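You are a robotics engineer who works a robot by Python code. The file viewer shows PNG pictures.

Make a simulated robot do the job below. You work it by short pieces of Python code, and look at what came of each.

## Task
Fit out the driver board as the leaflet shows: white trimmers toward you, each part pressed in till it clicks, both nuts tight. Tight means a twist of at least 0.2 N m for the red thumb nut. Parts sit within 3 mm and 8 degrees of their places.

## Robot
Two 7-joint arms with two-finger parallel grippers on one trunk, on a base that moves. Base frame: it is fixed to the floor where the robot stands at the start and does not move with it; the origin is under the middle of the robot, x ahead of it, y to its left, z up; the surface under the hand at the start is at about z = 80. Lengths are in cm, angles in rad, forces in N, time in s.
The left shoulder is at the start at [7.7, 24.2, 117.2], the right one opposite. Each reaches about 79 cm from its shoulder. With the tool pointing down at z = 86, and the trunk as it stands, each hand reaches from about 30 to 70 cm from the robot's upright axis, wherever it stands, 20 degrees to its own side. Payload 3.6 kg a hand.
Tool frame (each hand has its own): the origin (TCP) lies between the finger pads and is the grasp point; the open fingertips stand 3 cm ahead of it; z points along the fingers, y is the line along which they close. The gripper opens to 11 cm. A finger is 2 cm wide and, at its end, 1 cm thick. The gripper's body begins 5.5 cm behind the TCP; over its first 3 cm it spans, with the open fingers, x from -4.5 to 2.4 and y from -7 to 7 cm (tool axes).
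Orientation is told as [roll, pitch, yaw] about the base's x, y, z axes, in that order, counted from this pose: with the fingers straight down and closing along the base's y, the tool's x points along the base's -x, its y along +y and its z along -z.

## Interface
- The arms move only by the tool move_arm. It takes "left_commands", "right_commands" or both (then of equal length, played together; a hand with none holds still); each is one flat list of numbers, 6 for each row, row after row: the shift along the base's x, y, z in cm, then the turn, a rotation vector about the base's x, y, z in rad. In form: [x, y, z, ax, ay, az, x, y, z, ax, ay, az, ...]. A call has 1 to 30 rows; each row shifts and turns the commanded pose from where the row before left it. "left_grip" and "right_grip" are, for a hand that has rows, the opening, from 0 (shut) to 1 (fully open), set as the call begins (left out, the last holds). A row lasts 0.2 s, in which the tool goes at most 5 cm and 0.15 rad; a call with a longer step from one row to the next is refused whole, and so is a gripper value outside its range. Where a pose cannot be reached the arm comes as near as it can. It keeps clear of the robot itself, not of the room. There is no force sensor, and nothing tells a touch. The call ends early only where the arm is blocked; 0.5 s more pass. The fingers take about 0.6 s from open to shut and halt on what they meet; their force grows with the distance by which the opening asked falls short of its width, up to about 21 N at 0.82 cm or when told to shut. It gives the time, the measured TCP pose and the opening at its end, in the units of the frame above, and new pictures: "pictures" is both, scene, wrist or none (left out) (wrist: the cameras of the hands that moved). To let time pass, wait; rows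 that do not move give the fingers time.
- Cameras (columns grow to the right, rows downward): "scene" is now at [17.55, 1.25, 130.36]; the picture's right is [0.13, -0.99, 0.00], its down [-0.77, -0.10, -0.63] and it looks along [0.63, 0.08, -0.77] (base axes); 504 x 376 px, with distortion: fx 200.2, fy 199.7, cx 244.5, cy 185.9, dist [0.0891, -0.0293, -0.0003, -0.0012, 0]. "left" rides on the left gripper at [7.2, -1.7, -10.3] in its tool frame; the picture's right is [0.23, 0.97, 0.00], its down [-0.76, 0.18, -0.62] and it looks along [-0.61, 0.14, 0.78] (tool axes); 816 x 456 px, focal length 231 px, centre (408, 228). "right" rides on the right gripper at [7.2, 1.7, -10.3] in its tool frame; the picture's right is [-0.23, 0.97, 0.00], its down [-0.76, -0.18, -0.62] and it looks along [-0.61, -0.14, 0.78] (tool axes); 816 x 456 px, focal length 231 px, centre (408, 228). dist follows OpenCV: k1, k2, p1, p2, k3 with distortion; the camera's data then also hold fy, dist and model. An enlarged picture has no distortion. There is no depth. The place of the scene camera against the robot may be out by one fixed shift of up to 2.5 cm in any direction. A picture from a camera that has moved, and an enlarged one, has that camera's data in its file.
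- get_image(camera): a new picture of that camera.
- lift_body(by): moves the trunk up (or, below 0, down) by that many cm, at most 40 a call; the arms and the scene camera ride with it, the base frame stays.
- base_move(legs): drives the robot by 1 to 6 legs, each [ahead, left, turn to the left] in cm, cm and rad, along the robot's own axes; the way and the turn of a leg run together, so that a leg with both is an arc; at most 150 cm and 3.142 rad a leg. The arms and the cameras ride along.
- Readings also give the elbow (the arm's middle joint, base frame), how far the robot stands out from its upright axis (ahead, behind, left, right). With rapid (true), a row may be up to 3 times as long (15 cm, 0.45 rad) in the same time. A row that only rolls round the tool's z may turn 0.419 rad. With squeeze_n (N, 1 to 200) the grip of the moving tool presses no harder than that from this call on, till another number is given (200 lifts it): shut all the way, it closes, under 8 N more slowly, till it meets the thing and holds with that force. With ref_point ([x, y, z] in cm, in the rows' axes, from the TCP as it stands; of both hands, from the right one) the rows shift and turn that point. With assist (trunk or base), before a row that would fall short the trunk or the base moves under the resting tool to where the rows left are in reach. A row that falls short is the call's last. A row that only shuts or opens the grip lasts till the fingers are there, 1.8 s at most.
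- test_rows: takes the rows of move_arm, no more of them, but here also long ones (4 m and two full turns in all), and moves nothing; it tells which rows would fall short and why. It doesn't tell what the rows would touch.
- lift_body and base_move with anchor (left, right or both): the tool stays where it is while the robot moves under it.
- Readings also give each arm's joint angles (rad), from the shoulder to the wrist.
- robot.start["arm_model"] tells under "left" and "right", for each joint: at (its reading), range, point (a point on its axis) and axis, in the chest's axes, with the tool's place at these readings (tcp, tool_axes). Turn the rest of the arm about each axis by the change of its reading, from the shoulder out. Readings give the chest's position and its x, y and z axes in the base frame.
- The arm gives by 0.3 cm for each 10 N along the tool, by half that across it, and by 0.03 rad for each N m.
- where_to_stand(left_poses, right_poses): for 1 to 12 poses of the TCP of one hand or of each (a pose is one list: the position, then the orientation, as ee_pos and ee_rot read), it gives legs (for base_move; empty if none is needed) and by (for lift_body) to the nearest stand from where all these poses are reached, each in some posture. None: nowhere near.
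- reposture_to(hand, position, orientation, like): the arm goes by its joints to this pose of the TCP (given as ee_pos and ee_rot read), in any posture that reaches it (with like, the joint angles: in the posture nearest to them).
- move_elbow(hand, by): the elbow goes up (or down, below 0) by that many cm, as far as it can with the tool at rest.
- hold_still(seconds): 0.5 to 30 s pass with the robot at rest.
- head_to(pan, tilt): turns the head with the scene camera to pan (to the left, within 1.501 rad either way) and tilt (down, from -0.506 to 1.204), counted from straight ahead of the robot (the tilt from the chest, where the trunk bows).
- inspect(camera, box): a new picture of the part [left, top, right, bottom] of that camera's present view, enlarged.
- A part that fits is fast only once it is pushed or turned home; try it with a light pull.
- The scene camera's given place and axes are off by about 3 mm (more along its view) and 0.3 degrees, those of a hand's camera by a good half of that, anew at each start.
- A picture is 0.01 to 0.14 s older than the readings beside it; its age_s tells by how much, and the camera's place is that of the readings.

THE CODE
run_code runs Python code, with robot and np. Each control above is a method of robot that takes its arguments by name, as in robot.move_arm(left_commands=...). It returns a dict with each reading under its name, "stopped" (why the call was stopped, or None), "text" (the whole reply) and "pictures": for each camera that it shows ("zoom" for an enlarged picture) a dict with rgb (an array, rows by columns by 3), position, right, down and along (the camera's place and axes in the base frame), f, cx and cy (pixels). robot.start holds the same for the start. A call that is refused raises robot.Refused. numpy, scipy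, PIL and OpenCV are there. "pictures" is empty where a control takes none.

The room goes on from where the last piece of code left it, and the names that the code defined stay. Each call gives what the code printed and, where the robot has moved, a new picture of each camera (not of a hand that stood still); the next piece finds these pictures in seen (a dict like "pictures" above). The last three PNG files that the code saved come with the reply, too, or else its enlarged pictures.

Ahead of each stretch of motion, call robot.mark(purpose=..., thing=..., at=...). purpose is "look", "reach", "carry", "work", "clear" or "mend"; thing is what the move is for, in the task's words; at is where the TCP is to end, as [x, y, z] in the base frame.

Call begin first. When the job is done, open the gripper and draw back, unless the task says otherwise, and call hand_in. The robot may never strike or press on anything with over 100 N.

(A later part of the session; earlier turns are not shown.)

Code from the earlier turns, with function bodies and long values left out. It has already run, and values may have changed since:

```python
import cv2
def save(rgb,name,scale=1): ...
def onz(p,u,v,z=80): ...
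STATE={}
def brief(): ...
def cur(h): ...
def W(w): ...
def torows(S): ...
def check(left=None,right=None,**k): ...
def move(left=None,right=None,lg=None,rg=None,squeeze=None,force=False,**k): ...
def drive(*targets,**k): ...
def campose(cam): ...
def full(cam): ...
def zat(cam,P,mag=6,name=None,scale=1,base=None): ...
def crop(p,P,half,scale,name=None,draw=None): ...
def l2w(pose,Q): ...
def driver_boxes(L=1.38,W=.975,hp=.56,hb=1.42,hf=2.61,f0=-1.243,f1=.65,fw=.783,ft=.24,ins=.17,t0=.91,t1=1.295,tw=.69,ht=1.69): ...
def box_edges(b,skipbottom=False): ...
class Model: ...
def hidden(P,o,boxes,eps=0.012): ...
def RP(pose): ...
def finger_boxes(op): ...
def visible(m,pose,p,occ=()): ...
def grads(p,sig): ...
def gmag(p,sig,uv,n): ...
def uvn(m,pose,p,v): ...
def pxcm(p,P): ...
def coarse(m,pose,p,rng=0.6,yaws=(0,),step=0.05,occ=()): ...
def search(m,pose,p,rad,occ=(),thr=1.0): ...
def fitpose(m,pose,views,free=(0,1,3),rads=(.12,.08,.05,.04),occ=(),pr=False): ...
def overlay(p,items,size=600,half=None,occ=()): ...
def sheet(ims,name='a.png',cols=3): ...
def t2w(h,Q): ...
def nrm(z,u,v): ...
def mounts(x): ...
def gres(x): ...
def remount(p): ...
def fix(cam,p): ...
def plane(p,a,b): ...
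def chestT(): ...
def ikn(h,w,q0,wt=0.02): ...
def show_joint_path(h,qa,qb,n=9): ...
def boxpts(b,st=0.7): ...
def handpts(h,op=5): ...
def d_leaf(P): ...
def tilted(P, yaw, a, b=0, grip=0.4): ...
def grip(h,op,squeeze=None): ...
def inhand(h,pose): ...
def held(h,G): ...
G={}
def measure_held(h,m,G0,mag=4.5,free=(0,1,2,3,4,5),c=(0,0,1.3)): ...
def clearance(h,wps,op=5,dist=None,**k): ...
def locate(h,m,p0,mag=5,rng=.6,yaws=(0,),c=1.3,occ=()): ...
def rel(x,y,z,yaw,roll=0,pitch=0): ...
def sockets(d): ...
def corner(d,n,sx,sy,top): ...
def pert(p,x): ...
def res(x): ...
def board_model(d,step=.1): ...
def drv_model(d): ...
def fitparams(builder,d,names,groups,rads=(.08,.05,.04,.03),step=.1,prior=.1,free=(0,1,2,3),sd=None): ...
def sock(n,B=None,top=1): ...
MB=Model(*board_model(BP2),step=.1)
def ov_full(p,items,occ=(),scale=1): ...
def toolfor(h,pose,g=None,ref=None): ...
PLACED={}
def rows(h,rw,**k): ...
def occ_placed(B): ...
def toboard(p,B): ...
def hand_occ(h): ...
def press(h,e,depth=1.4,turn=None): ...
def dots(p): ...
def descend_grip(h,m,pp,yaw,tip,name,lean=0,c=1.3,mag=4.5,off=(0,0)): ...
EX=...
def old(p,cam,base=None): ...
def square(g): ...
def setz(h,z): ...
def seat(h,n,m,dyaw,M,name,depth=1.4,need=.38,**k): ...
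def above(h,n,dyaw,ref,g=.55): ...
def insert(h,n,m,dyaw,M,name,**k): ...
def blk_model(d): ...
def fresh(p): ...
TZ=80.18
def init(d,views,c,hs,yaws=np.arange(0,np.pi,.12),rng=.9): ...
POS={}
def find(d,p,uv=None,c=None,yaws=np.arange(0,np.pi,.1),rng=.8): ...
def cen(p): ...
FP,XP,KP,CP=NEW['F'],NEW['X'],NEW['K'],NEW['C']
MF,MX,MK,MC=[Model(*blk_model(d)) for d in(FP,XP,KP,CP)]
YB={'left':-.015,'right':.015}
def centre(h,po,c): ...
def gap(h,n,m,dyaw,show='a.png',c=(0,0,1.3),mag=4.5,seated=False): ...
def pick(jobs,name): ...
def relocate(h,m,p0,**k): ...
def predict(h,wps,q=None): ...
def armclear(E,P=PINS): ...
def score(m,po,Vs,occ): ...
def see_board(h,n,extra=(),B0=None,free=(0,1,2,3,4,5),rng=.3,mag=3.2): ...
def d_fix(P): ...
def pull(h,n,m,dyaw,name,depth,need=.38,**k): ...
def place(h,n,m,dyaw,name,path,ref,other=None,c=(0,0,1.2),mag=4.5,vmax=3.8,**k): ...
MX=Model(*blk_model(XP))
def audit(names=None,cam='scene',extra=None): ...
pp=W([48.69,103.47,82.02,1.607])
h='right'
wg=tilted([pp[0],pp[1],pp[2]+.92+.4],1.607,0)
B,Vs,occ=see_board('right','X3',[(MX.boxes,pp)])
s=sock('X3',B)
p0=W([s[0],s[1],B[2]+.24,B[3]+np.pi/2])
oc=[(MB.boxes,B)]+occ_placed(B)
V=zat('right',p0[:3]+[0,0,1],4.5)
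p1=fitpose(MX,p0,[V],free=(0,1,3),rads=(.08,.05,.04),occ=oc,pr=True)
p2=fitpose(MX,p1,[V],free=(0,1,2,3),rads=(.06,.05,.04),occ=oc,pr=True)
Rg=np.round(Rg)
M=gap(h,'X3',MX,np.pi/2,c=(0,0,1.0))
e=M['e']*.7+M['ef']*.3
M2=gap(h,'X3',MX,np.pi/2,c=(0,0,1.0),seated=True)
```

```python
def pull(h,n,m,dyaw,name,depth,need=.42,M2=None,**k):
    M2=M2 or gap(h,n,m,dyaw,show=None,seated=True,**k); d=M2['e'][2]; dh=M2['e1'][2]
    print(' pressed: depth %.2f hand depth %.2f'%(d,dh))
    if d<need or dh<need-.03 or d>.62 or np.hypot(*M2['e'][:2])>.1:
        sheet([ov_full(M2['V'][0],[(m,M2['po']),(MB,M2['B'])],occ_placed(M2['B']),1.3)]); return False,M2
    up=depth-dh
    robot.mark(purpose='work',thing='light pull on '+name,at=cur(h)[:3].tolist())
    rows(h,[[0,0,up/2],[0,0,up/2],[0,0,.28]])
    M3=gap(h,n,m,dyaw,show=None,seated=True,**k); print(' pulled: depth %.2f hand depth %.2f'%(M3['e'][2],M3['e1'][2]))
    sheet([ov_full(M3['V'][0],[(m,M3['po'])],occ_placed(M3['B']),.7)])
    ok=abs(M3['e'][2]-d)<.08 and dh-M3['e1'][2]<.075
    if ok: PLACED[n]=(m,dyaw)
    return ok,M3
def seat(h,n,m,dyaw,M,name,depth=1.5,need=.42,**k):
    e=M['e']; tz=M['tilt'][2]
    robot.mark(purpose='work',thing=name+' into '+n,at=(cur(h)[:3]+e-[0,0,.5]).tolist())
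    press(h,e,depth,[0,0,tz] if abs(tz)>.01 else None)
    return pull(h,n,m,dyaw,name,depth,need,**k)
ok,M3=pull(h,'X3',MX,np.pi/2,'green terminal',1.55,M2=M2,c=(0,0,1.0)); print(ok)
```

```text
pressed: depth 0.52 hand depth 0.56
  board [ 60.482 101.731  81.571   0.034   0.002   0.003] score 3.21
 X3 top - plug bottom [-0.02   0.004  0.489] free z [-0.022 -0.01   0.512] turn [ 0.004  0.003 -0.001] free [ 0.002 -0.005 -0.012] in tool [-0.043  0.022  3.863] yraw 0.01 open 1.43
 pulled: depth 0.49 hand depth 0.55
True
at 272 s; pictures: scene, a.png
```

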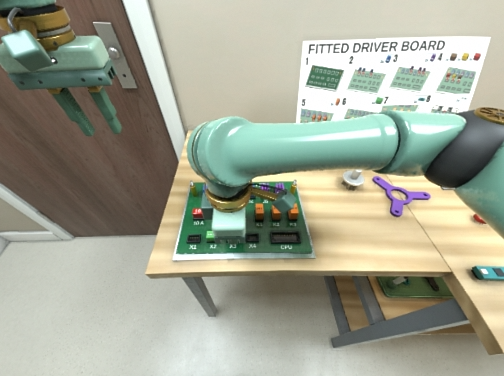

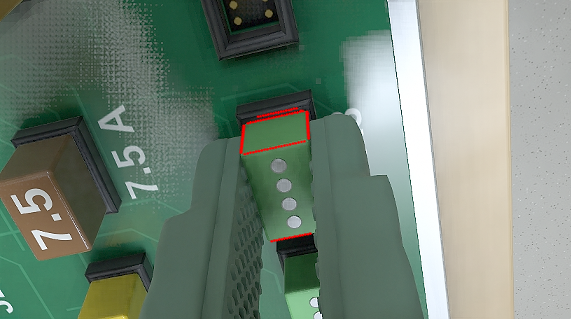

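```python
c=cur(h)
robot.mark(purpose='clear',thing='green terminal in X3',at=[62,77.5,103])
grip(h,3.2)
move(right=[(c[0],c[1],c[2]+3.5,c[3]),(51,98,95,1.62),(62,77.5,103,1.70)],vmax=4)
audit(); brief()
```

```text
check 11 rows: every row is in reach
  board [ 60.154 101.724  81.6     0.028   0.001   0.002] score 4.10
plug bottom above board: {'J2': 0.15, 'J4': 0.15, 'J1': 0.15, 'J3': 0.12, 'J5': 0.11, 'J6': 0.08, 'F1': 0.07, 'F2': 0.07, 'F3': 0.02, 'K1': 0.08, 'K2': 0.13, 'K3': 0.09, 'X2': 0.05, 'X3': 0.07}
t 274.7 base [6.89, 98.73, 0.01] chest [16.35, 98.95, 107.44] pitch 0.270 out [61.0, 31.7, 51.9, 49.4]
  left [60.52, 126.33, 101.99] [0.0, -0.002, 0.215] open 3.21 q [2.525, 0.775, -2.098, 1.656, 2.62, -1.847, 1.529] elb [37.17, 143.17, 121.14]
  right [62.08, 77.49, 102.75] [-0.004, -0.001, 1.696] open 3.2 q [2.033, 0.707, -1.372, 1.6, 2.649, -2.41, 0.164] elb [43.78, 57.22, 112.33]
at 275 s; pictures: scene, right, a.png
```

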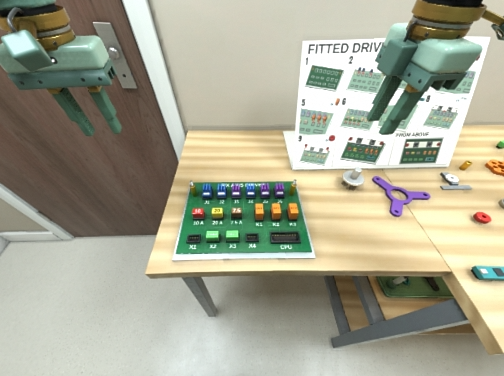

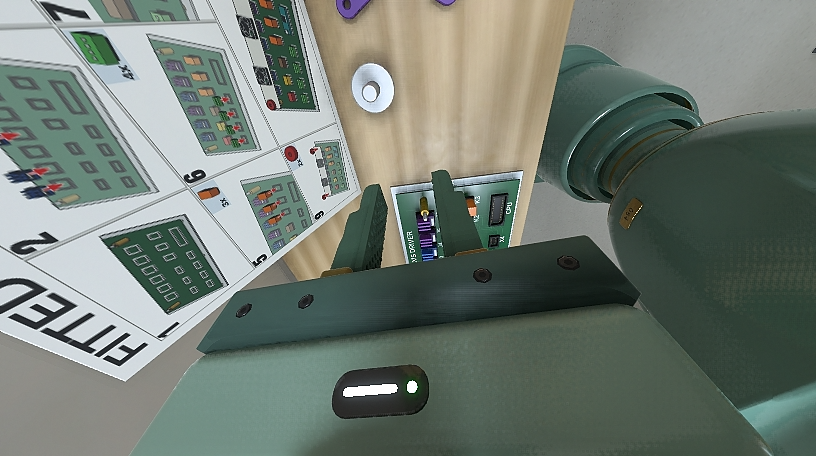

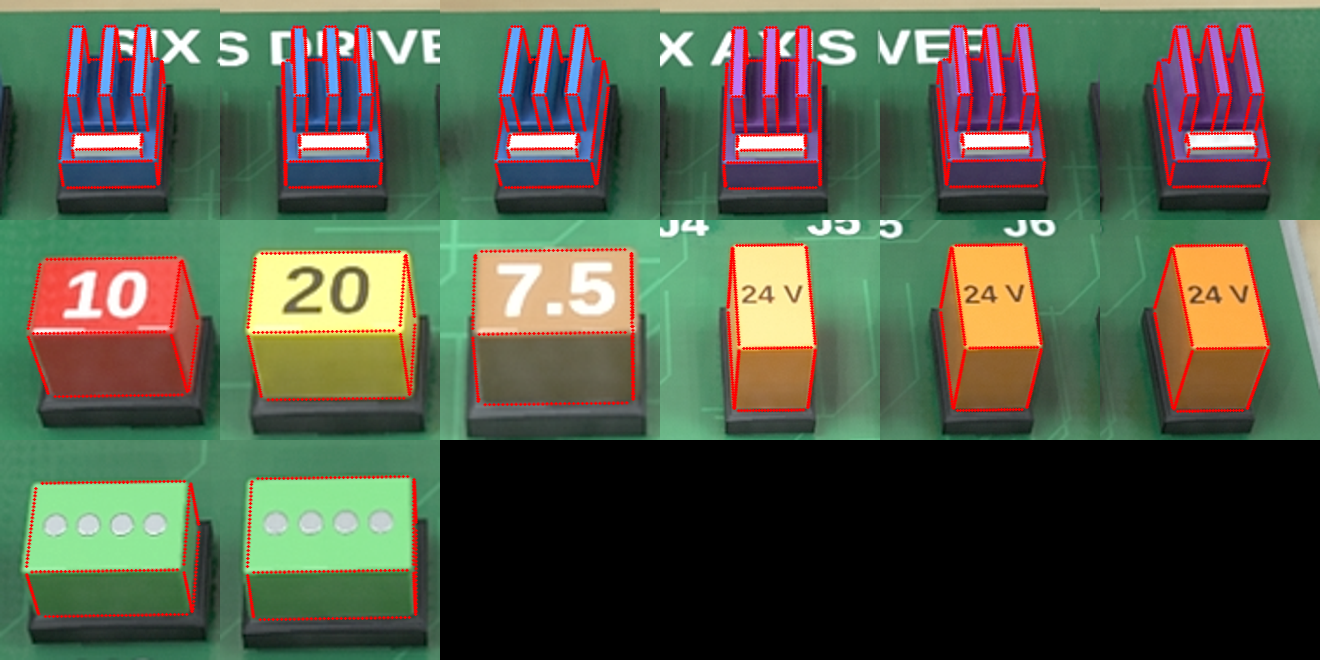

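```python
robot.mark(purpose='reach',thing='green terminal',at=[81.5,25.2,84.1])
r=drive((8,55,0),(12,40,.15)); brief()
F=full('scene'); save(F['rgb'],'b.png',2)
ims=[]
for P in [(81.5,25.2),(88.4,35.2)]:
    ims.append(zat('scene',[*P,TZ+1],6,base=F)['rgb'])
sheet(ims)
```

```text
t 278.4 base [11.51, 41.39, 0.153] chest [21.13, 42.75, 107.49] pitch 0.270 out [60.9, 30.5, 52.0, 49.3]
  left [61.13, 75.74, 101.87] [-0.001, -0.001, 0.356] open 3.21 q [2.525, 0.773, -2.098, 1.656, 2.62, -1.847, 1.529] elb [35.91, 89.54, 120.99]
  right [69.44, 27.91, 102.72] [-0.005, 0.001, 1.838] open 3.2 q [2.033, 0.705, -1.374, 1.6, 2.648, -2.41, 0.168] elb [54.25, 4.9, 112.32]
at 278 s; pictures: scene, right, left, b.png, a.png
```

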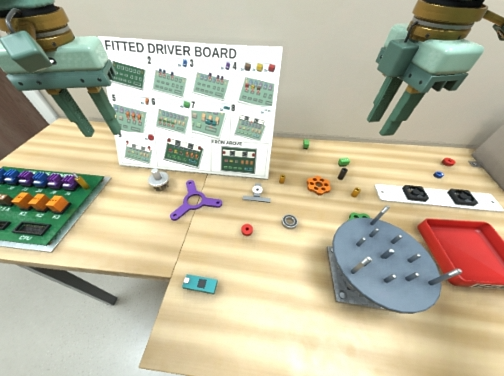

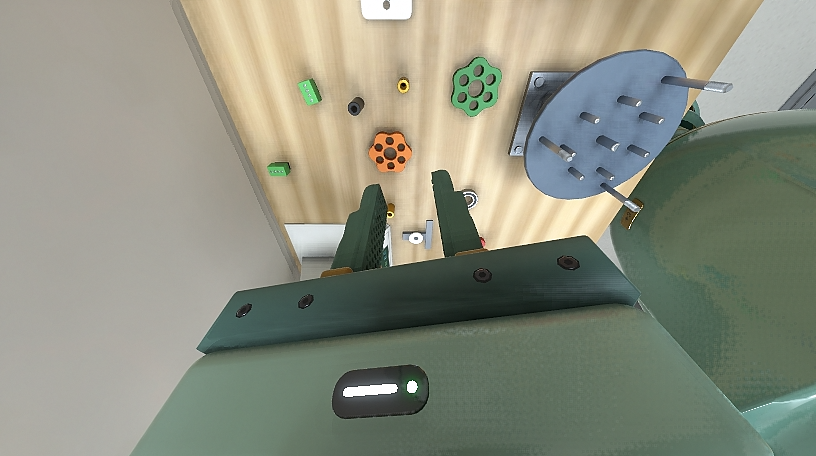

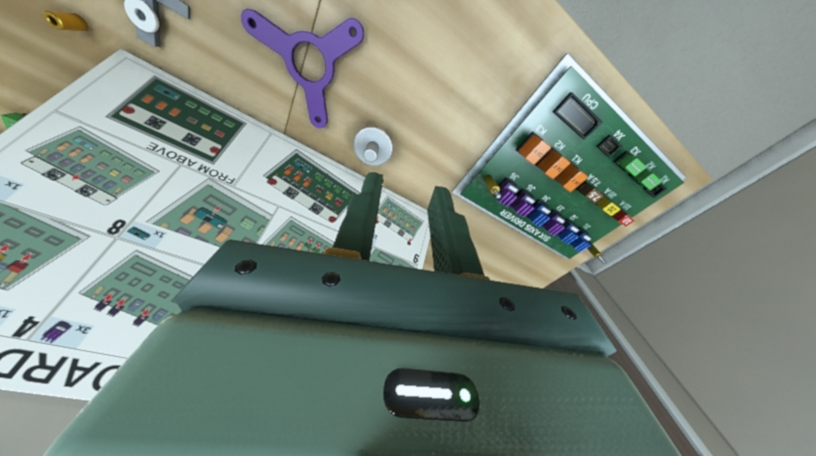

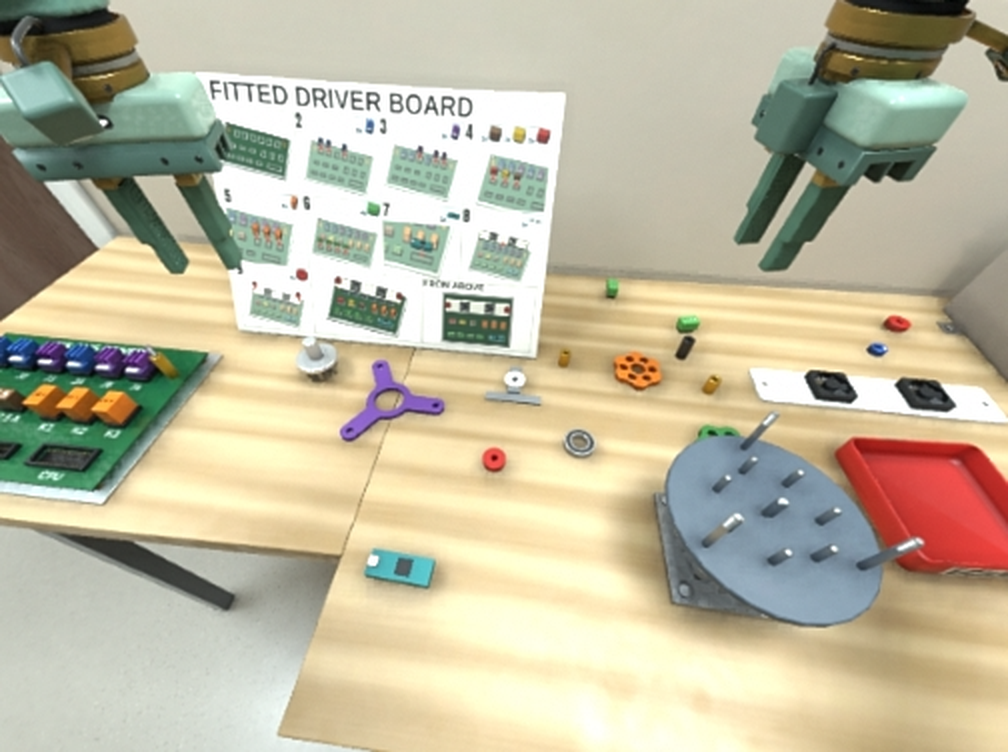

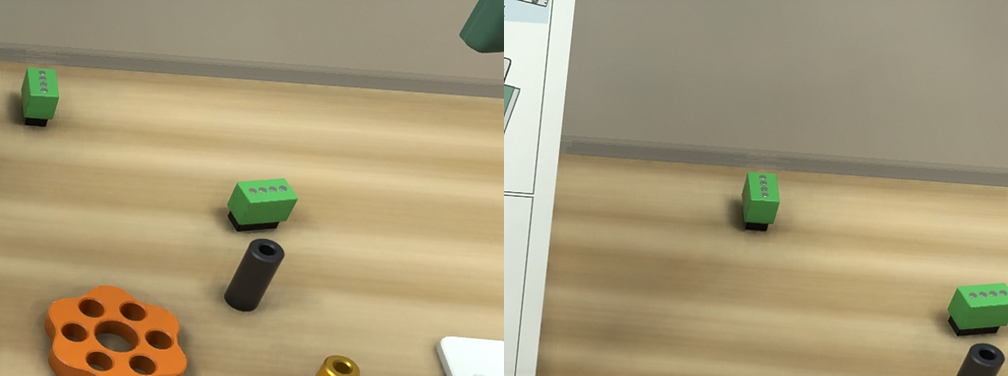

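```python
Fr=full('right')
print('spacer',onz(Fr,355,107,TZ+1.2),onz(F,342,177,TZ))
V,p1,p2=locate('right',MX,W([81.5,25.2,TZ,1.84]),mag=6,c=1.0); g4=p1
V3,q1,q2=locate('right',MX,W([88.4,35.2,TZ,0.04]),mag=6,c=1.0); g3=q1
sheet([overlay(V,[(MX,p1)],400),overlay(V3,[(MX,q1)],400)])
wps=[(g4[0],g4[1],87.2,g4[3]),(g4[0],g4[1],84.1,g4[3])]
E,q=predict('right',wps); print(armclear(E),E[-1],q); check(right=wps)
```

```text
spacer [76.132 26.775 81.38 ] [75.293 26.069 80.18 ]
  fit [81.327, 25.27, 80.18, 1.842, 0.0, 0.0] n 269 med px 0.48
  fit [81.268, 25.248, 80.343, 1.845, 0.0, 0.0] n 272 med px 0.48
  fit [88.146, 35.347, 80.18, 0.048, 0.0, 0.0] n 284 med px 0.49
  fit [88.214, 35.401, 80.063, 0.046, 0.0, 0.0] n 285 med px 0.49
11.9833088589248 [[ 26.653  19.114 107.007]
 [ 56.233  11.095 100.449]
 [ 81.33   25.273 103.106]] [ 1.567  0.492 -1.131  1.026  1.921 -2.099 -0.517]
check 7 rows: every row is in reach
at 278 s; pictures: scene, a.png
```

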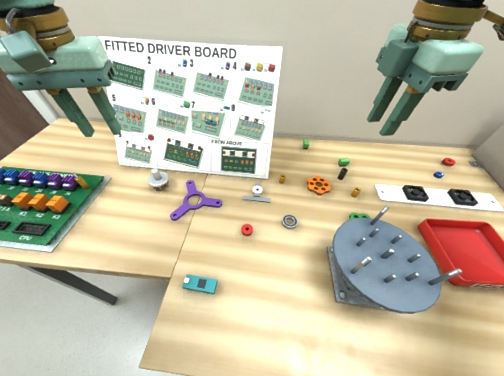

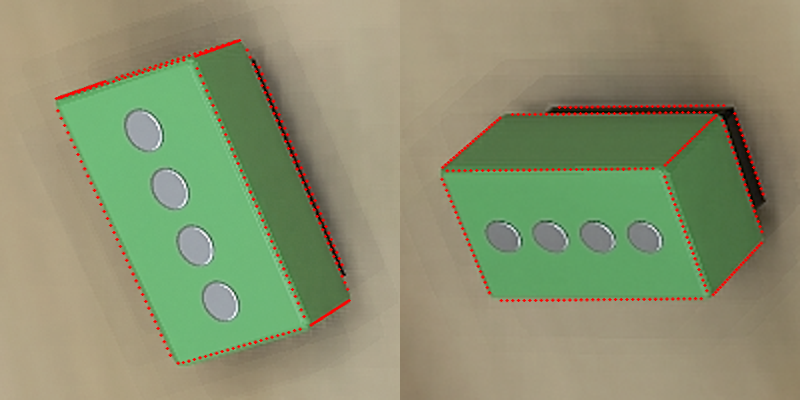

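```python
robot.mark(purpose='reach',thing='green terminal',at=[g4[0],g4[1],84.1])
move(right=[(g4[0]-1.5,g4[1]+.3,92,g4[3]),(g4[0],g4[1],87.2,g4[3])],vmax=3.8)
pp=relocate('right',MX,g4,c=1.0)
pick({'right':dict(m=MX,pp=pp,yaw=pp[3],tip=.92,c=1.0)},'green terminal'); brief()
```

```text
check 7 rows: every row is in reach
  fit [81.352, 25.254, 80.18, 1.846, 0.0, 0.0] n 255 med px 0.50
  fit [81.356, 25.221, 80.256, 1.845, 0.0, 0.0] n 256 med px 0.48
check 2 rows: every row is in reach
  fit [81.381, 25.237, 80.135, 1.842, 0.0, 0.0] n 257 med px 0.46
 in tool [-0.017 -0.044  3.902] wanted [0.   0.   3.92] z by table 3.87 by size 3.92
 held [0.023 0.036 3.902] open 1.43
t 282.3 base [11.5, 41.42, 0.153] chest [21.22, 42.68, 107.49] pitch 0.270 out [72.4, 30.5, 51.9, 44.2]
  left [61.17, 75.86, 101.87] [0.001, -0.001, 0.354] open 3.21 q [2.525, 0.773, -2.098, 1.656, 2.62, -1.847, 1.529] elb [35.91, 89.54, 120.99]
  right [81.43, 25.25, 84.16] [-0.006, 0.001, 1.837] open 1.43 q [1.564, 0.494, -1.121, 1.035, 1.916, -2.107, -0.506] elb [56.47, 11.09, 99.99]
at 282 s; pictures: scene, right, a.png
```

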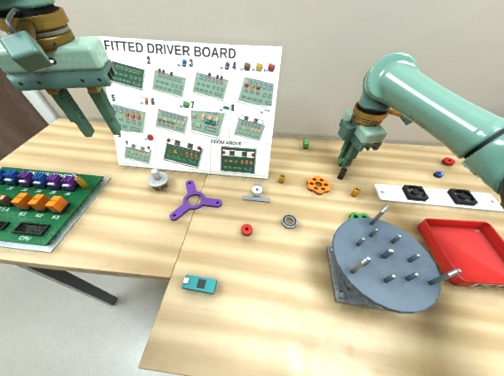

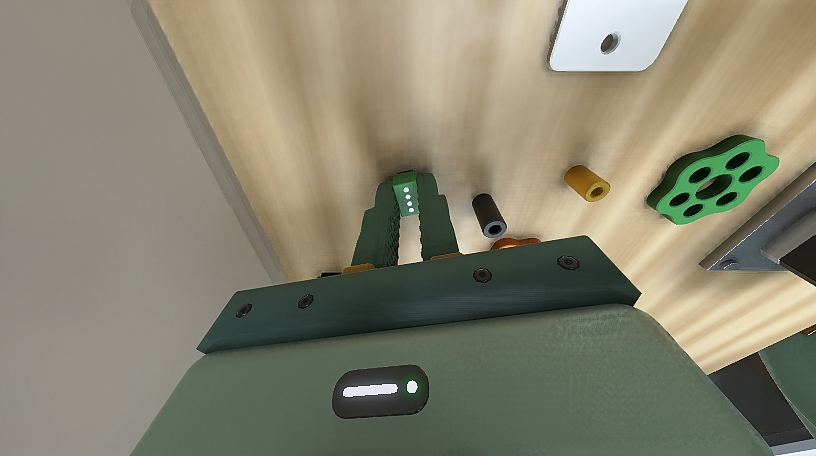

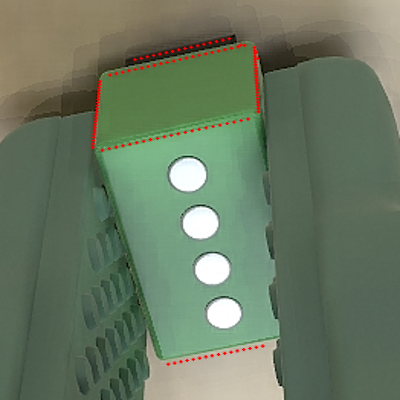

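```python
Fr=full('right'); EX['barend']=[zat('right',[71.5,17,TZ+.3],4,base=Fr)]
print({k:(len(v) if hasattr(v,'__len__') else v) for k,v in EX.items()})
save(EX['barend'][0]['rgb'],'a.png')
```

```text
{'yellow': 3, 'cpu': 5, 'O2': 2, 'G1': 2, 'O3': 2, 'G4': 2, 'brown': 1, 'O1': 1, 'G2': 1, 'nut': 6, 'red': 1, 'bar': 3, 'nut2': 1, 'barend': 1}
at 282 s; pictures: a.png
```

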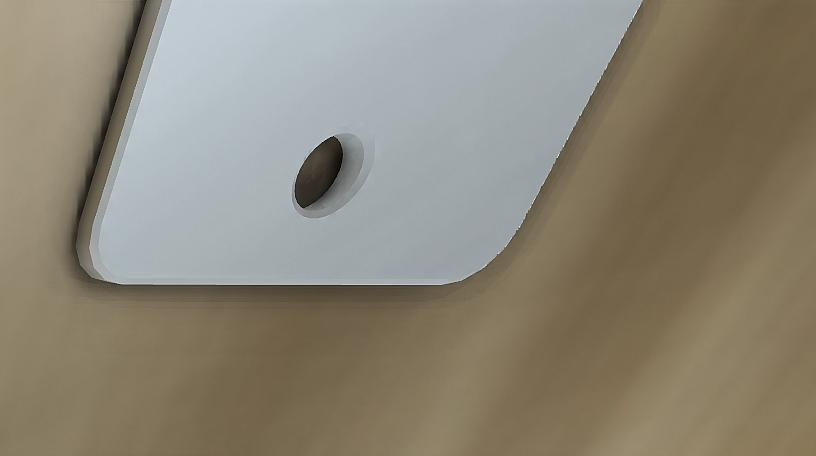

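```python
c=cur('right'); wr=rel(50,-14,103.5,1.62); print(wr)
wps=[(c[0],c[1],88,c[3]),(c[0]-4,c[1]+1,98,c[3]),wr]
E,q=predict('right',wps); print(armclear(E),E[-1])
robot.mark(purpose='carry',thing='green terminal',at=wr[:3].tolist())
move(right=wps,vmax=4)
brief()
robot.mark(purpose='reach',thing='green terminal',at=[88.2,35.35,84.1])
r=drive((14,22,-.3)); brief()
wps=[(86.5,35.0,93,.05),(g3[0],g3[1],87.2,.05),(g3[0],g3[1],84.1,.05)]
clearance('left',wps,3.2); E,q=predict('left',wps); print(armclear(E),E[-1]); check(left=wps)
```

```text
[ 63.05   35.204 103.5     1.773   0.      0.   ]
11.976442608075084 [[ 26.727  19.041 106.982]
 [ 55.052   8.382 115.132]
 [ 63.054  35.206 122.502]]
check 10 rows: every row is in reach
t 284.9 base [11.5, 41.42, 0.153] chest [21.2, 42.72, 107.63] pitch 0.268 out [59.5, 30.5, 51.9, 45.5]
  left [61.17, 75.86, 101.87] [0.001, -0.001, 0.354] open 3.21 q [2.519, 0.773, -2.098, 1.655, 2.615, -1.841, 1.527] elb [35.87, 89.52, 120.95]
  right [63.15, 35.31, 103.47] [0.0, -0.002, 1.779] open 1.43 q [2.1, 0.581, -1.414, 1.761, 2.684, -2.29, 0.438] elb [55.05, 8.46, 114.67]
t 287.1 base [14.1, 21.95, -0.296] chest [23.41, 19.1, 107.52] pitch 0.268 out [59.5, 29.6, 51.9, 45.4]
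  left [73.89, 31.49, 102.03] [0.0, -0.002, -0.092] open 3.21 q [2.517, 0.773, -2.098, 1.655, 2.615, -1.841, 1.527] elb [57.07, 55.0, 121.19]
  right [58.05, -5.79, 103.44] [0.002, 0.005, 1.33] open 1.43 q [2.103, 0.579, -1.419, 1.761, 2.688, -2.292, 0.442] elb [39.17, -26.56, 115.01]
clear hand 5.2 arm 3.9 wall 3.1 ik 0.00 elbow z 109.4 q [ 1.98  0.58 -2.07  0.92  2.39 -1.57  1.07]
18.093123302912183 [[ 32.275  41.631 107.028]
 [ 62.87   47.989 109.438]
 [ 88.137  35.344 103.105]]
check 7 rows: every row is in reach
at 287 s; pictures: scene, right, left
```

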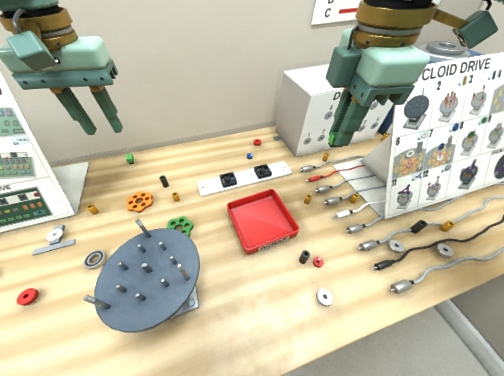

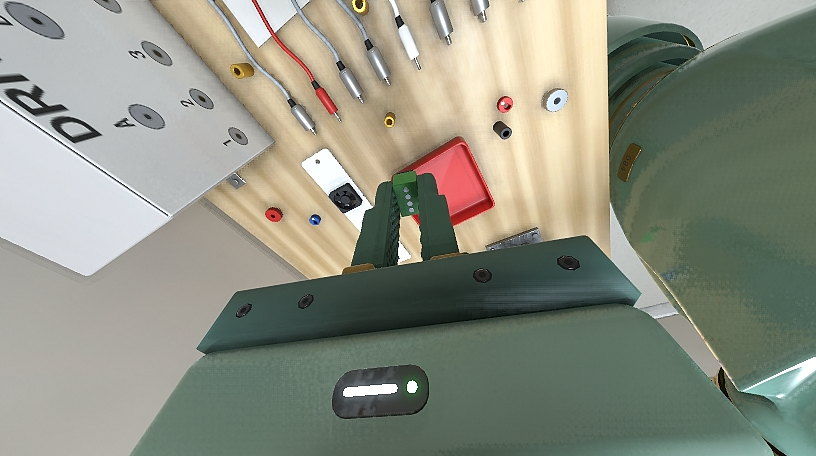

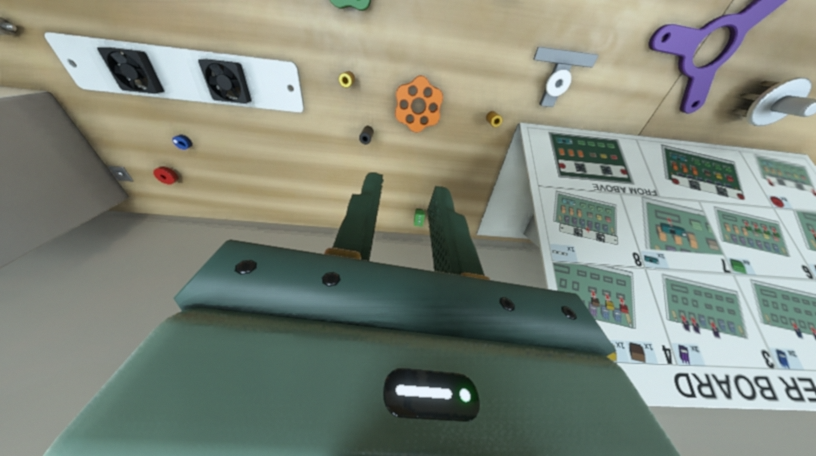

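```python
Fl=full('left'); Fr=full('right'); Fs=full('scene')
EX['bar2']=[zat('left',[71.5,11,TZ+.5],4,base=Fl),zat('left',[71.5,-1.5,TZ+.5],4.5,base=Fl),zat('right',[71.5,-3,TZ+.5],5,base=Fr),zat('scene',[71.5,5,TZ+.5],4.5,base=Fs)]
EX['nut2']+=[zat('left',[86,-2.7,TZ+.5],6,base=Fl),zat('right',[86,-2.7,TZ+.5],6,base=Fr),zat('scene',[86,-2.7,TZ+.5],6,base=Fs)]
robot.mark(purpose='reach',thing='green terminal',at=[g3[0],g3[1],84.1])
move(left=[(86.5,35.0,93,.05),(g3[0],g3[1],87.2,.05)],vmax=3.8)
pp=relocate('left',MX,g3,c=1.0)
pick({'left':dict(m=MX,pp=pp,yaw=pp[3],tip=.92,c=1.0)},'green terminal'); brief()
```

```text
check 7 rows: every row is in reach
  fit [88.255, 35.389, 80.18, 0.031, 0.0, 0.0] n 256 med px 0.50
  fit [88.209, 35.376, 80.29, 0.033, 0.0, 0.0] n 256 med px 0.29
check 2 rows: every row is in reach
  fit [88.159, 35.484, 80.166, 0.032, 0.0, 0.0] n 257 med px 0.28
 in tool [-0.002 -0.111  3.867] wanted [0.   0.   3.92] z by table 3.86 by size 3.87
 held [-0.034  0.004  3.867] open 1.4
t 290.3 base [14.1, 21.97, -0.296] chest [23.35, 19.0, 107.73] pitch 0.266 out [72.6, 29.6, 46.4, 45.4]
  left [88.25, 35.58, 83.97] [-0.001, 0.001, 0.037] open 1.4 q [1.965, 0.585, -2.058, 0.913, 2.382, -1.567, 1.054] elb [62.89, 48.21, 109.17]
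  right [58.06, -5.79, 103.43] [0.002, 0.005, 1.33] open 1.43 q [2.1, 0.579, -1.419, 1.761, 2.684, -2.29, 0.44] elb [39.17, -26.56, 115.01]
at 290 s; pictures: scene, left, a.png
```

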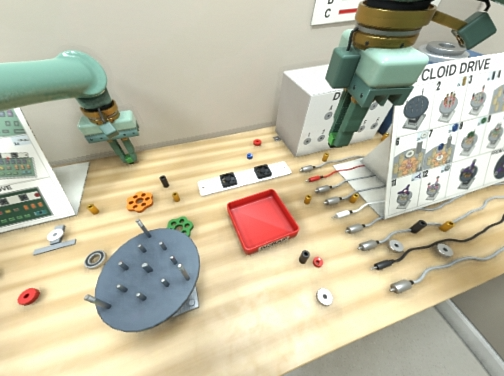

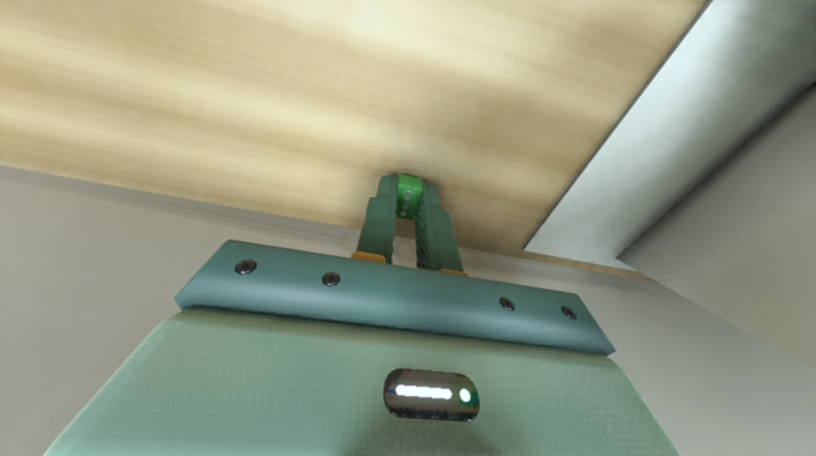

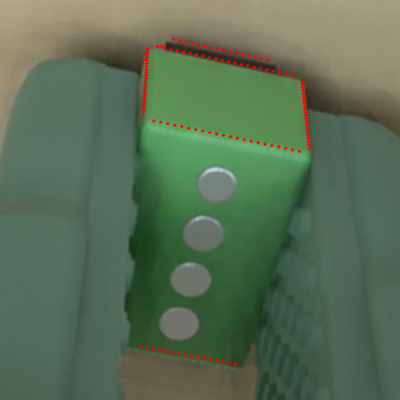

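```python
c=cur('left'); wl=rel(52,20,102.5,-1.54); print(wl)
wps=[(c[0],c[1],88,c[3]),(c[0]-5,c[1]-2,96,c[3]-.35),wl]
clearance('left',wps,1.5); E,q=predict('left',wps); print(armclear(E),E[-1])
robot.mark(purpose='carry',thing='green terminal',at=wl[:3].tolist())
move(left=wps,vmax=4); brief()
```

```text
[ 69.672  25.932 102.5    -1.836   0.      0.   ]
clear hand 5.0 arm 3.7 wall 3.0 ik 0.00 elbow z 109.3 q [ 2.27  0.74 -1.69  1.75  2.61 -2.07  0.17]
18.109876402940458 [[ 32.212  41.532 107.245]
 [ 59.654  52.791 117.372]
 [ 69.677  25.942 121.504]]
check 16 rows: every row is in reach
t 294.1 base [14.1, 21.97, -0.296] chest [23.51, 19.22, 107.33] pitch 0.270 out [57.5, 29.6, 49.7, 45.4]
  left [69.91, 25.94, 102.54] [0.004, -0.001, -1.837] open 1.4 q [2.278, 0.733, -1.688, 1.747, 2.623, -2.08, 0.183] elb [59.61, 52.64, 117.2]
  right [58.05, -5.79, 103.44] [0.002, 0.005, 1.33] open 1.43 q [2.112, 0.579, -1.419, 1.761, 2.695, -2.293, 0.443] elb [39.12, -26.24, 114.87]
at 294 s; pictures: scene, left
```

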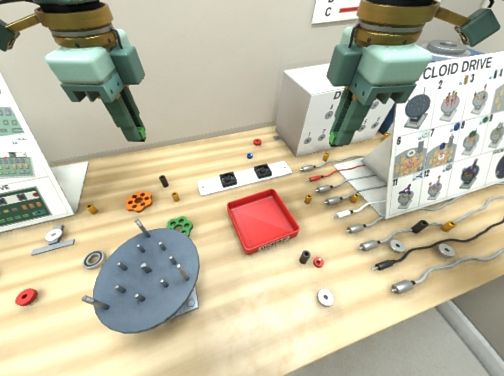

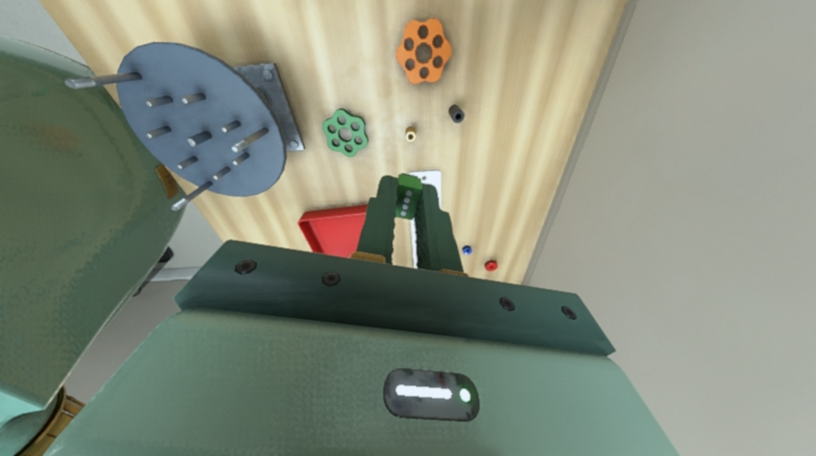

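```python
robot.mark(purpose='carry',thing='green terminals to the board',at=[48.4,111.6,86.7])
r=drive((8,34,0),(7,98,0)); brief()
wh=above('left','X1',np.pi/2,-1.54); print(wh, G['left'])
wh2=above('right','X4',np.pi/2,1.6); print(wh2, G['right'])
```

```text
t 299.1 base [8.22, 97.22, -0.024] chest [17.82, 96.84, 107.33] pitch 0.270 out [57.5, 31.9, 49.6, 45.5]
  left [60.44, 116.13, 102.67] [0.005, -0.001, -1.558] open 1.4 q [2.278, 0.733, -1.688, 1.749, 2.623, -2.08, 0.185] elb [43.47, 139.17, 117.31]
  right [57.78, 82.34, 103.54] [0.001, 0.003, 1.607] open 1.42 q [2.112, 0.579, -1.419, 1.761, 2.695, -2.293, 0.443] elb [45.42, 57.82, 114.76]
[ 48.428 111.564  86.686  -4.681   0.      0.   ] (array([[-1., -0.,  0.],
       [-0.,  1.,  0.],
       [-0.,  0., -1.]]), array([-0.002, -0.015,  3.867]))
[48.833 99.647 86.721  1.602 -0.     0.001] (array([[-1.   ,  0.   ,  0.001],
       [ 0.   ,  1.   , -0.   ],
       [-0.001, -0.   , -1.   ]]), array([-0.017,  0.015,  3.902]))
at 299 s; pictures: scene, right, left
```

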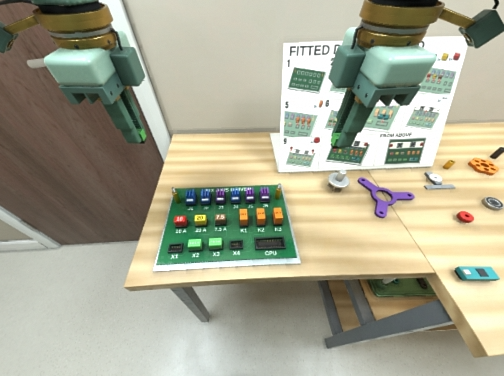

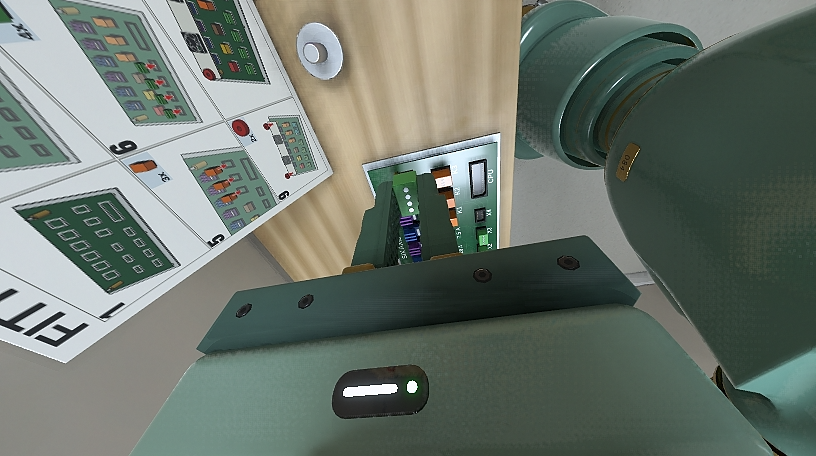

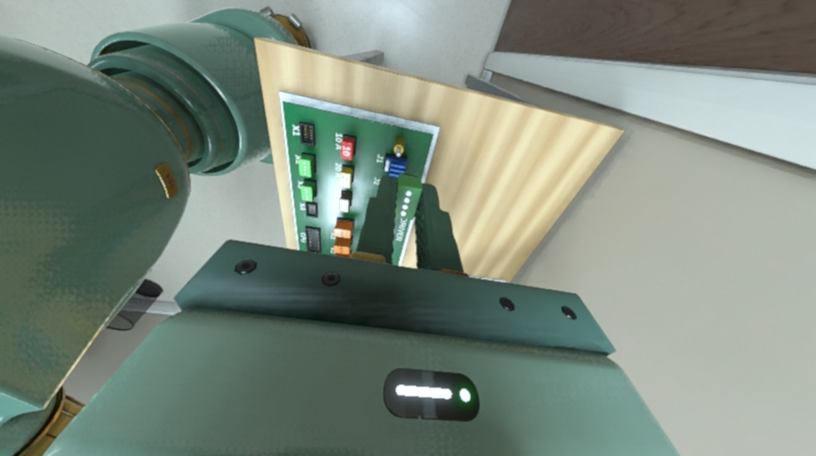

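```python
wh=above('left','X1',-np.pi/2,-1.54)
E,q=predict('left',[wh+[2,1,6,0,0,0],wh]); print(q,E[-1])
if q[1]<1.45:
    ok,M=place('left','X1',MX,-np.pi/2,'green terminal',[(2,1,6)],-1.54,c=(0,0,1.0)); print(ok); brief()
```

```text
[ 1.982  0.767 -1.769  2.305  2.105 -1.716  0.533] [[ 20.192 120.937 106.848]
 [ 44.882 140.024 109.75 ]
 [ 48.455 111.578 105.686]]
check 7 rows: every row is in reach
  board [ 60.431 101.896  81.646   0.032  -0.002   0.012] score 2.98
 X1 top - plug bottom [-0.11   0.13  -0.372] free z [-0.09   0.042 -0.554] turn [-0.004  0.012 -0.   ] free [-0.007 -0.014  0.009] in tool [-0.025 -0.015  3.867] yraw -0.00 open 1.4
  board [ 60.282 101.757  81.845   0.027  -0.007   0.012] score 2.92
 X1 top - plug bottom [-0.027 -0.007  0.476] free z [-0.058  0.07   0.593] turn [-0.008  0.018 -0.003] free [-0.012  0.006 -0.002] in tool [ 0.133 -0.05   3.582] yraw -0.00 open 1.4
 pressed: depth 0.48 hand depth 0.76
  board [ 60.295 101.805  81.83    0.029  -0.002   0.013] score 2.91
 X1 top - plug bottom [-0.033 -0.008  0.49 ] free z [-0.066  0.072  0.615] turn [-0.006  0.015 -0.003] free [-0.011  0.004  0.   ] in tool [ 0.14  -0.052  3.57 ] yraw 0.00 open 1.4
 pulled: depth 0.49 hand depth 0.79
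True
t 303.6 base [8.22, 97.19, -0.024] chest [18.0, 96.84, 107.34] pitch 0.271 out [55.8, 31.9, 50.4, 45.4]
  left [48.35, 111.56, 85.61] [0.002, 0.003, -1.539] open 1.4 q [1.96, 0.764, -1.787, 2.309, 2.059, -1.7, 0.538] elb [45.02, 140.01, 109.13]
  right [57.88, 82.35, 103.51] [0.001, 0.003, 1.607] open 1.42 q [2.114, 0.579, -1.421, 1.761, 2.697, -2.295, 0.445] elb [45.42, 57.82, 114.76]
at 304 s; pictures: scene, left, a.png
```

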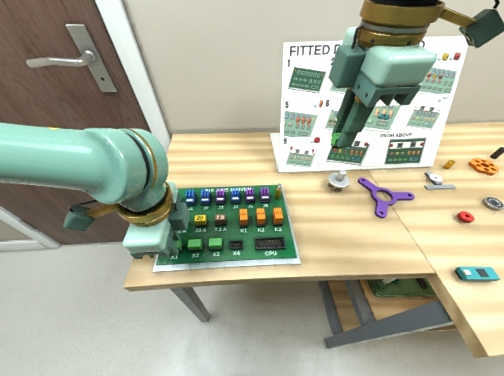

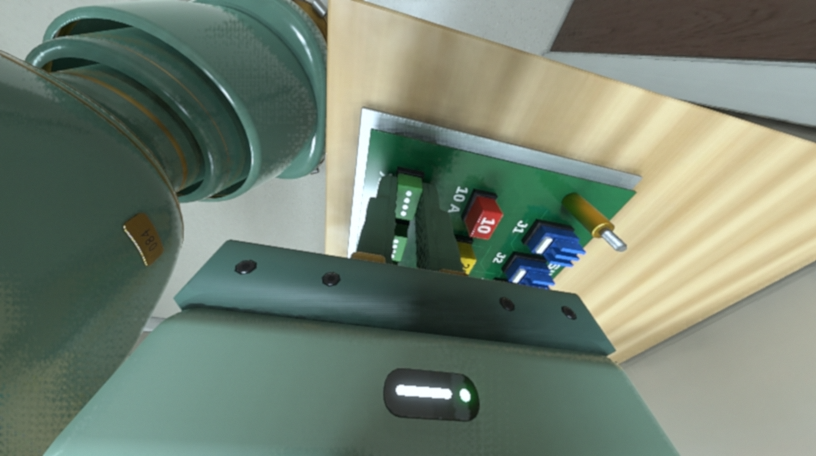

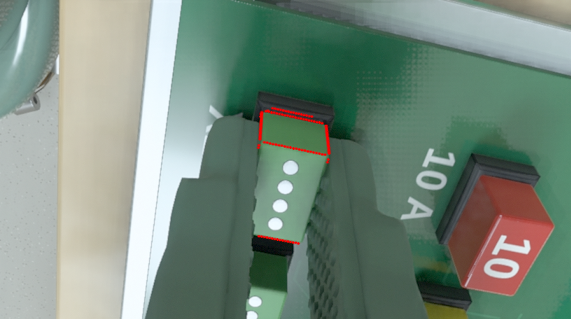

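```python
c=cur('left'); wl=rel(52,24,102.5,-1.54)
robot.mark(purpose='clear',thing='green terminal in X1',at=wl[:3].tolist())
grip('left',3.2)
move(left=[(c[0],c[1],c[2]+3.5,c[3]),(c[0]+3,c[1]+3,96,c[3]),wl],vmax=4)
audit(['X1','X2','X3'])
ok,M=place('right','X4',MX,np.pi/2,'green terminal',[(1.5,-3,6)],1.6,c=(0,0,1.0)); print(ok); brief()
```

```text
check 7 rows: every row is in reach
  board [ 60.268 101.744  81.571   0.028   0.001   0.002] score 4.06
plug bottom above board: {'X1': 0.02, 'X2': 0.08, 'X3': 0.08}
check 8 rows: every row is in reach
  board [ 60.428 101.626  81.777   0.036   0.001   0.005] score 3.28
 X4 top - plug bottom [ 0.055 -0.246 -0.589] free z [ 0.071 -0.26  -0.558] turn [ 0.003  0.004 -0.001] free [ 0.004  0.004 -0.01 ] in tool [0.015 0.015 3.902] yraw 0.03 open 1.42
  board [ 60.369 101.647  81.594   0.035   0.004   0.005] score 3.27
 X4 top - plug bottom [-0.029  0.067 -0.264] free z [-0.015  0.052 -0.233] turn [ 0.006  0.002 -0.002] free [ 0.009  0.003 -0.008] in tool [0.016 0.015 3.902] yraw 0.02 open 1.42
  board [ 60.387 101.67   81.797   0.035   0.004   0.005] score 3.26
 X4 top - plug bottom [-0.029  0.006  0.554] free z [-0.013  0.02   0.536] turn [ 0.001  0.008 -0.   ] free [-0.001  0.002 -0.014] in tool [-0.024  0.007  3.965] yraw 0.02 open 1.42
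 pressed: depth 0.55 hand depth 0.49
  board [ 60.393 101.684  81.799   0.036   0.003   0.003] score 3.24
 X4 top - plug bottom [-0.033  0.006  0.54 ] free z [-0.01   0.044  0.478] turn [0.003 0.004 0.   ] free [ 0.003 -0.005 -0.012] in tool [-0.047  0.002  4.005] yraw 0.02 open 1.42
 pulled: depth 0.54 hand depth 0.44
True
t 311.9 base [8.22, 97.2, -0.024] chest [17.94, 96.84, 107.43] pitch 0.271 out [57.7, 31.9, 52.1, 31.2]
  left [60.8, 119.97, 102.32] [-0.001, -0.006, -1.566] open 3.24 q [2.278, 0.827, -1.695, 1.751, 2.625, -2.114, 0.108] elb [42.03, 141.54, 116.59]
  right [48.76, 99.54, 85.87] [0.0, 0.002, 1.607] open 1.42 q [1.751, 0.138, -1.553, 1.89, 2.128, -1.958, 0.764] elb [50.35, 70.64, 104.29]
at 312 s; pictures: scene, right, left, a.png
```

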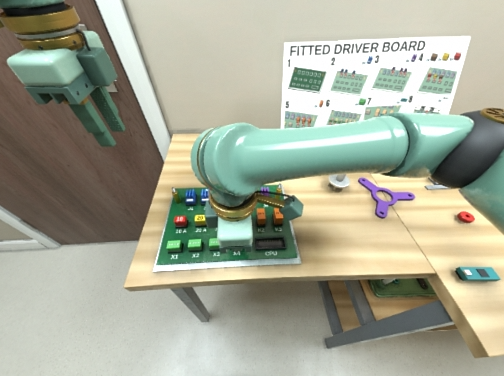

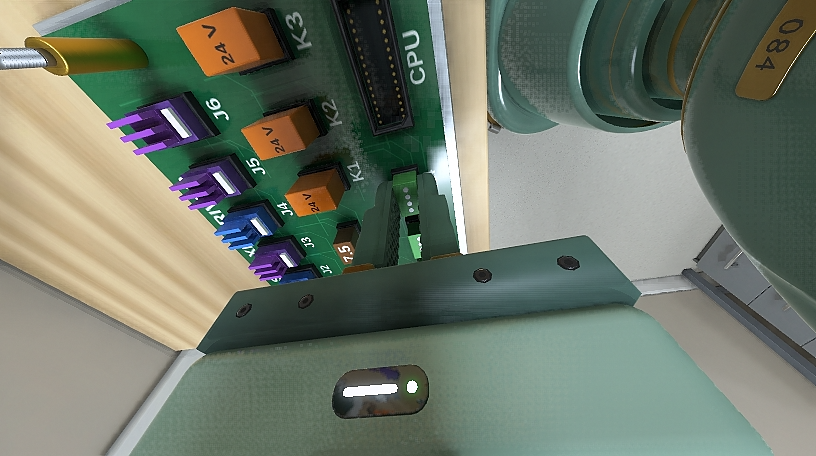

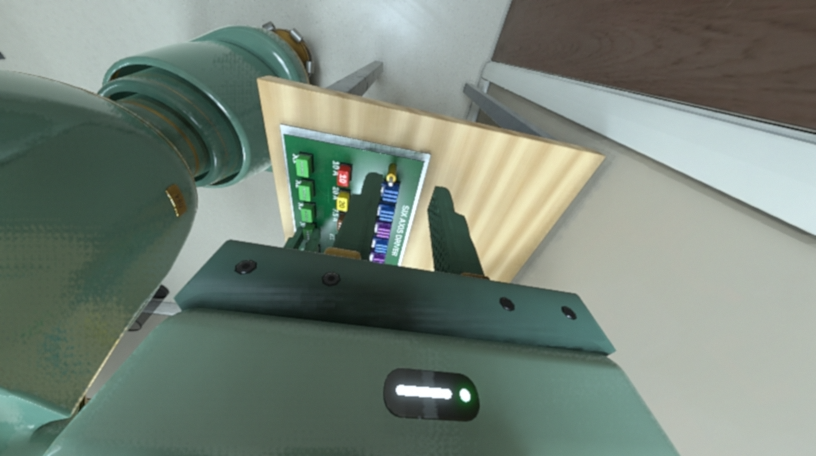

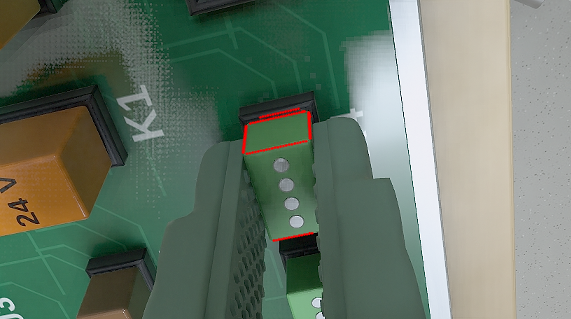

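```python
Fr=full('right'); Vs=zat('right',sock('CPU'),3,base=Fr); save(Vs['rgb'],'b.png'); EX['cpusock']=[Vs]
print(CP, MC.boxes, POS)
Fs=full('scene'); Vc=zat('scene',[43.5,56,TZ+1],6,base=Fs)
cp=fitpose(MC,coarse(MC,W([43.5,56,TZ,1.556]),Vc,.6),[Vc],pr=True)
sheet([overlay(Vc,[(MC,cp)],500)]+[cv2.resize(EX['cpu'][i]['rgb'].astype(np.uint8),(800,500)) for i in (0,)])
c=cur('right'); wps=[(c[0],c[1],c[2]+3.5,c[3]),(47,88,93,1.6),(44,62,91.5,1.56),(43.5,56,87,1.556),(43.5,56,84,1.556)]
E,q=predict('right',wps); print(q,E[-1],armclear(E)); check(right=wps)
```

```text
{'L': 2.8672003801471, 'W': 1.074582978411708, 'hp': 0.6, 'hb': 1.5620916859157443, 'ins': 0.23425861725315605} [[-2.867  2.867 -1.075  1.075  0.6    1.562]
 [-2.633  2.633 -0.84   0.84   0.     0.6  ]] {'red': array([86.823, 27.699, 80.18 ,  1.747,  0.   ,  0.   ]), 'brown': array([51.845, -4.994, 80.18 ,  0.681,  0.   ,  0.   ]), 'G3': array([87.885, 35.088, 80.18 ,  0.033,  0.   ,  0.   ]), 'G4': array([81.485, 25.169, 80.18 ,  1.828,  0.   ,  0.   ]), 'O3': array([88.796,  3.768, 80.18 ,  0.814,  0.   ,  0.   ]), 'O1': array([38.291, 23.147, 80.18 ,  1.99 ,  0.   ,  0.   ]), 'G2': array([36.441, 31.552, 80.18 ,  1.67 ,  0.   ,  0.   ]), 'yellow': array([36.6 , 57.25, 80.18,  1.51]), 'G1': array([48.35 , 62.65 , 80.18 ,  0.513]), 'cpu': array([43.5  , 56.   , 80.18 ,  1.556]), 'O2': array([51.6 , 38.2 , 80.18,  2.27]), 'N2': array([86.028, -2.707, 81.2  ])}
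  fit [43.121, 56.601, 80.18, 1.549, 0.0, 0.0] n 447 med px 0.25
[ 1.65   1.657 -1.54   2.312  2.007 -1.734 -0.383] [[ 19.309  72.606 106.935]
 [ 18.903  41.267 106.983]
 [ 43.5    56.003 103.006]] 22.038657490908925
check 13 rows: every row is in reach
at 312 s; pictures: scene, b.png, a.png
```

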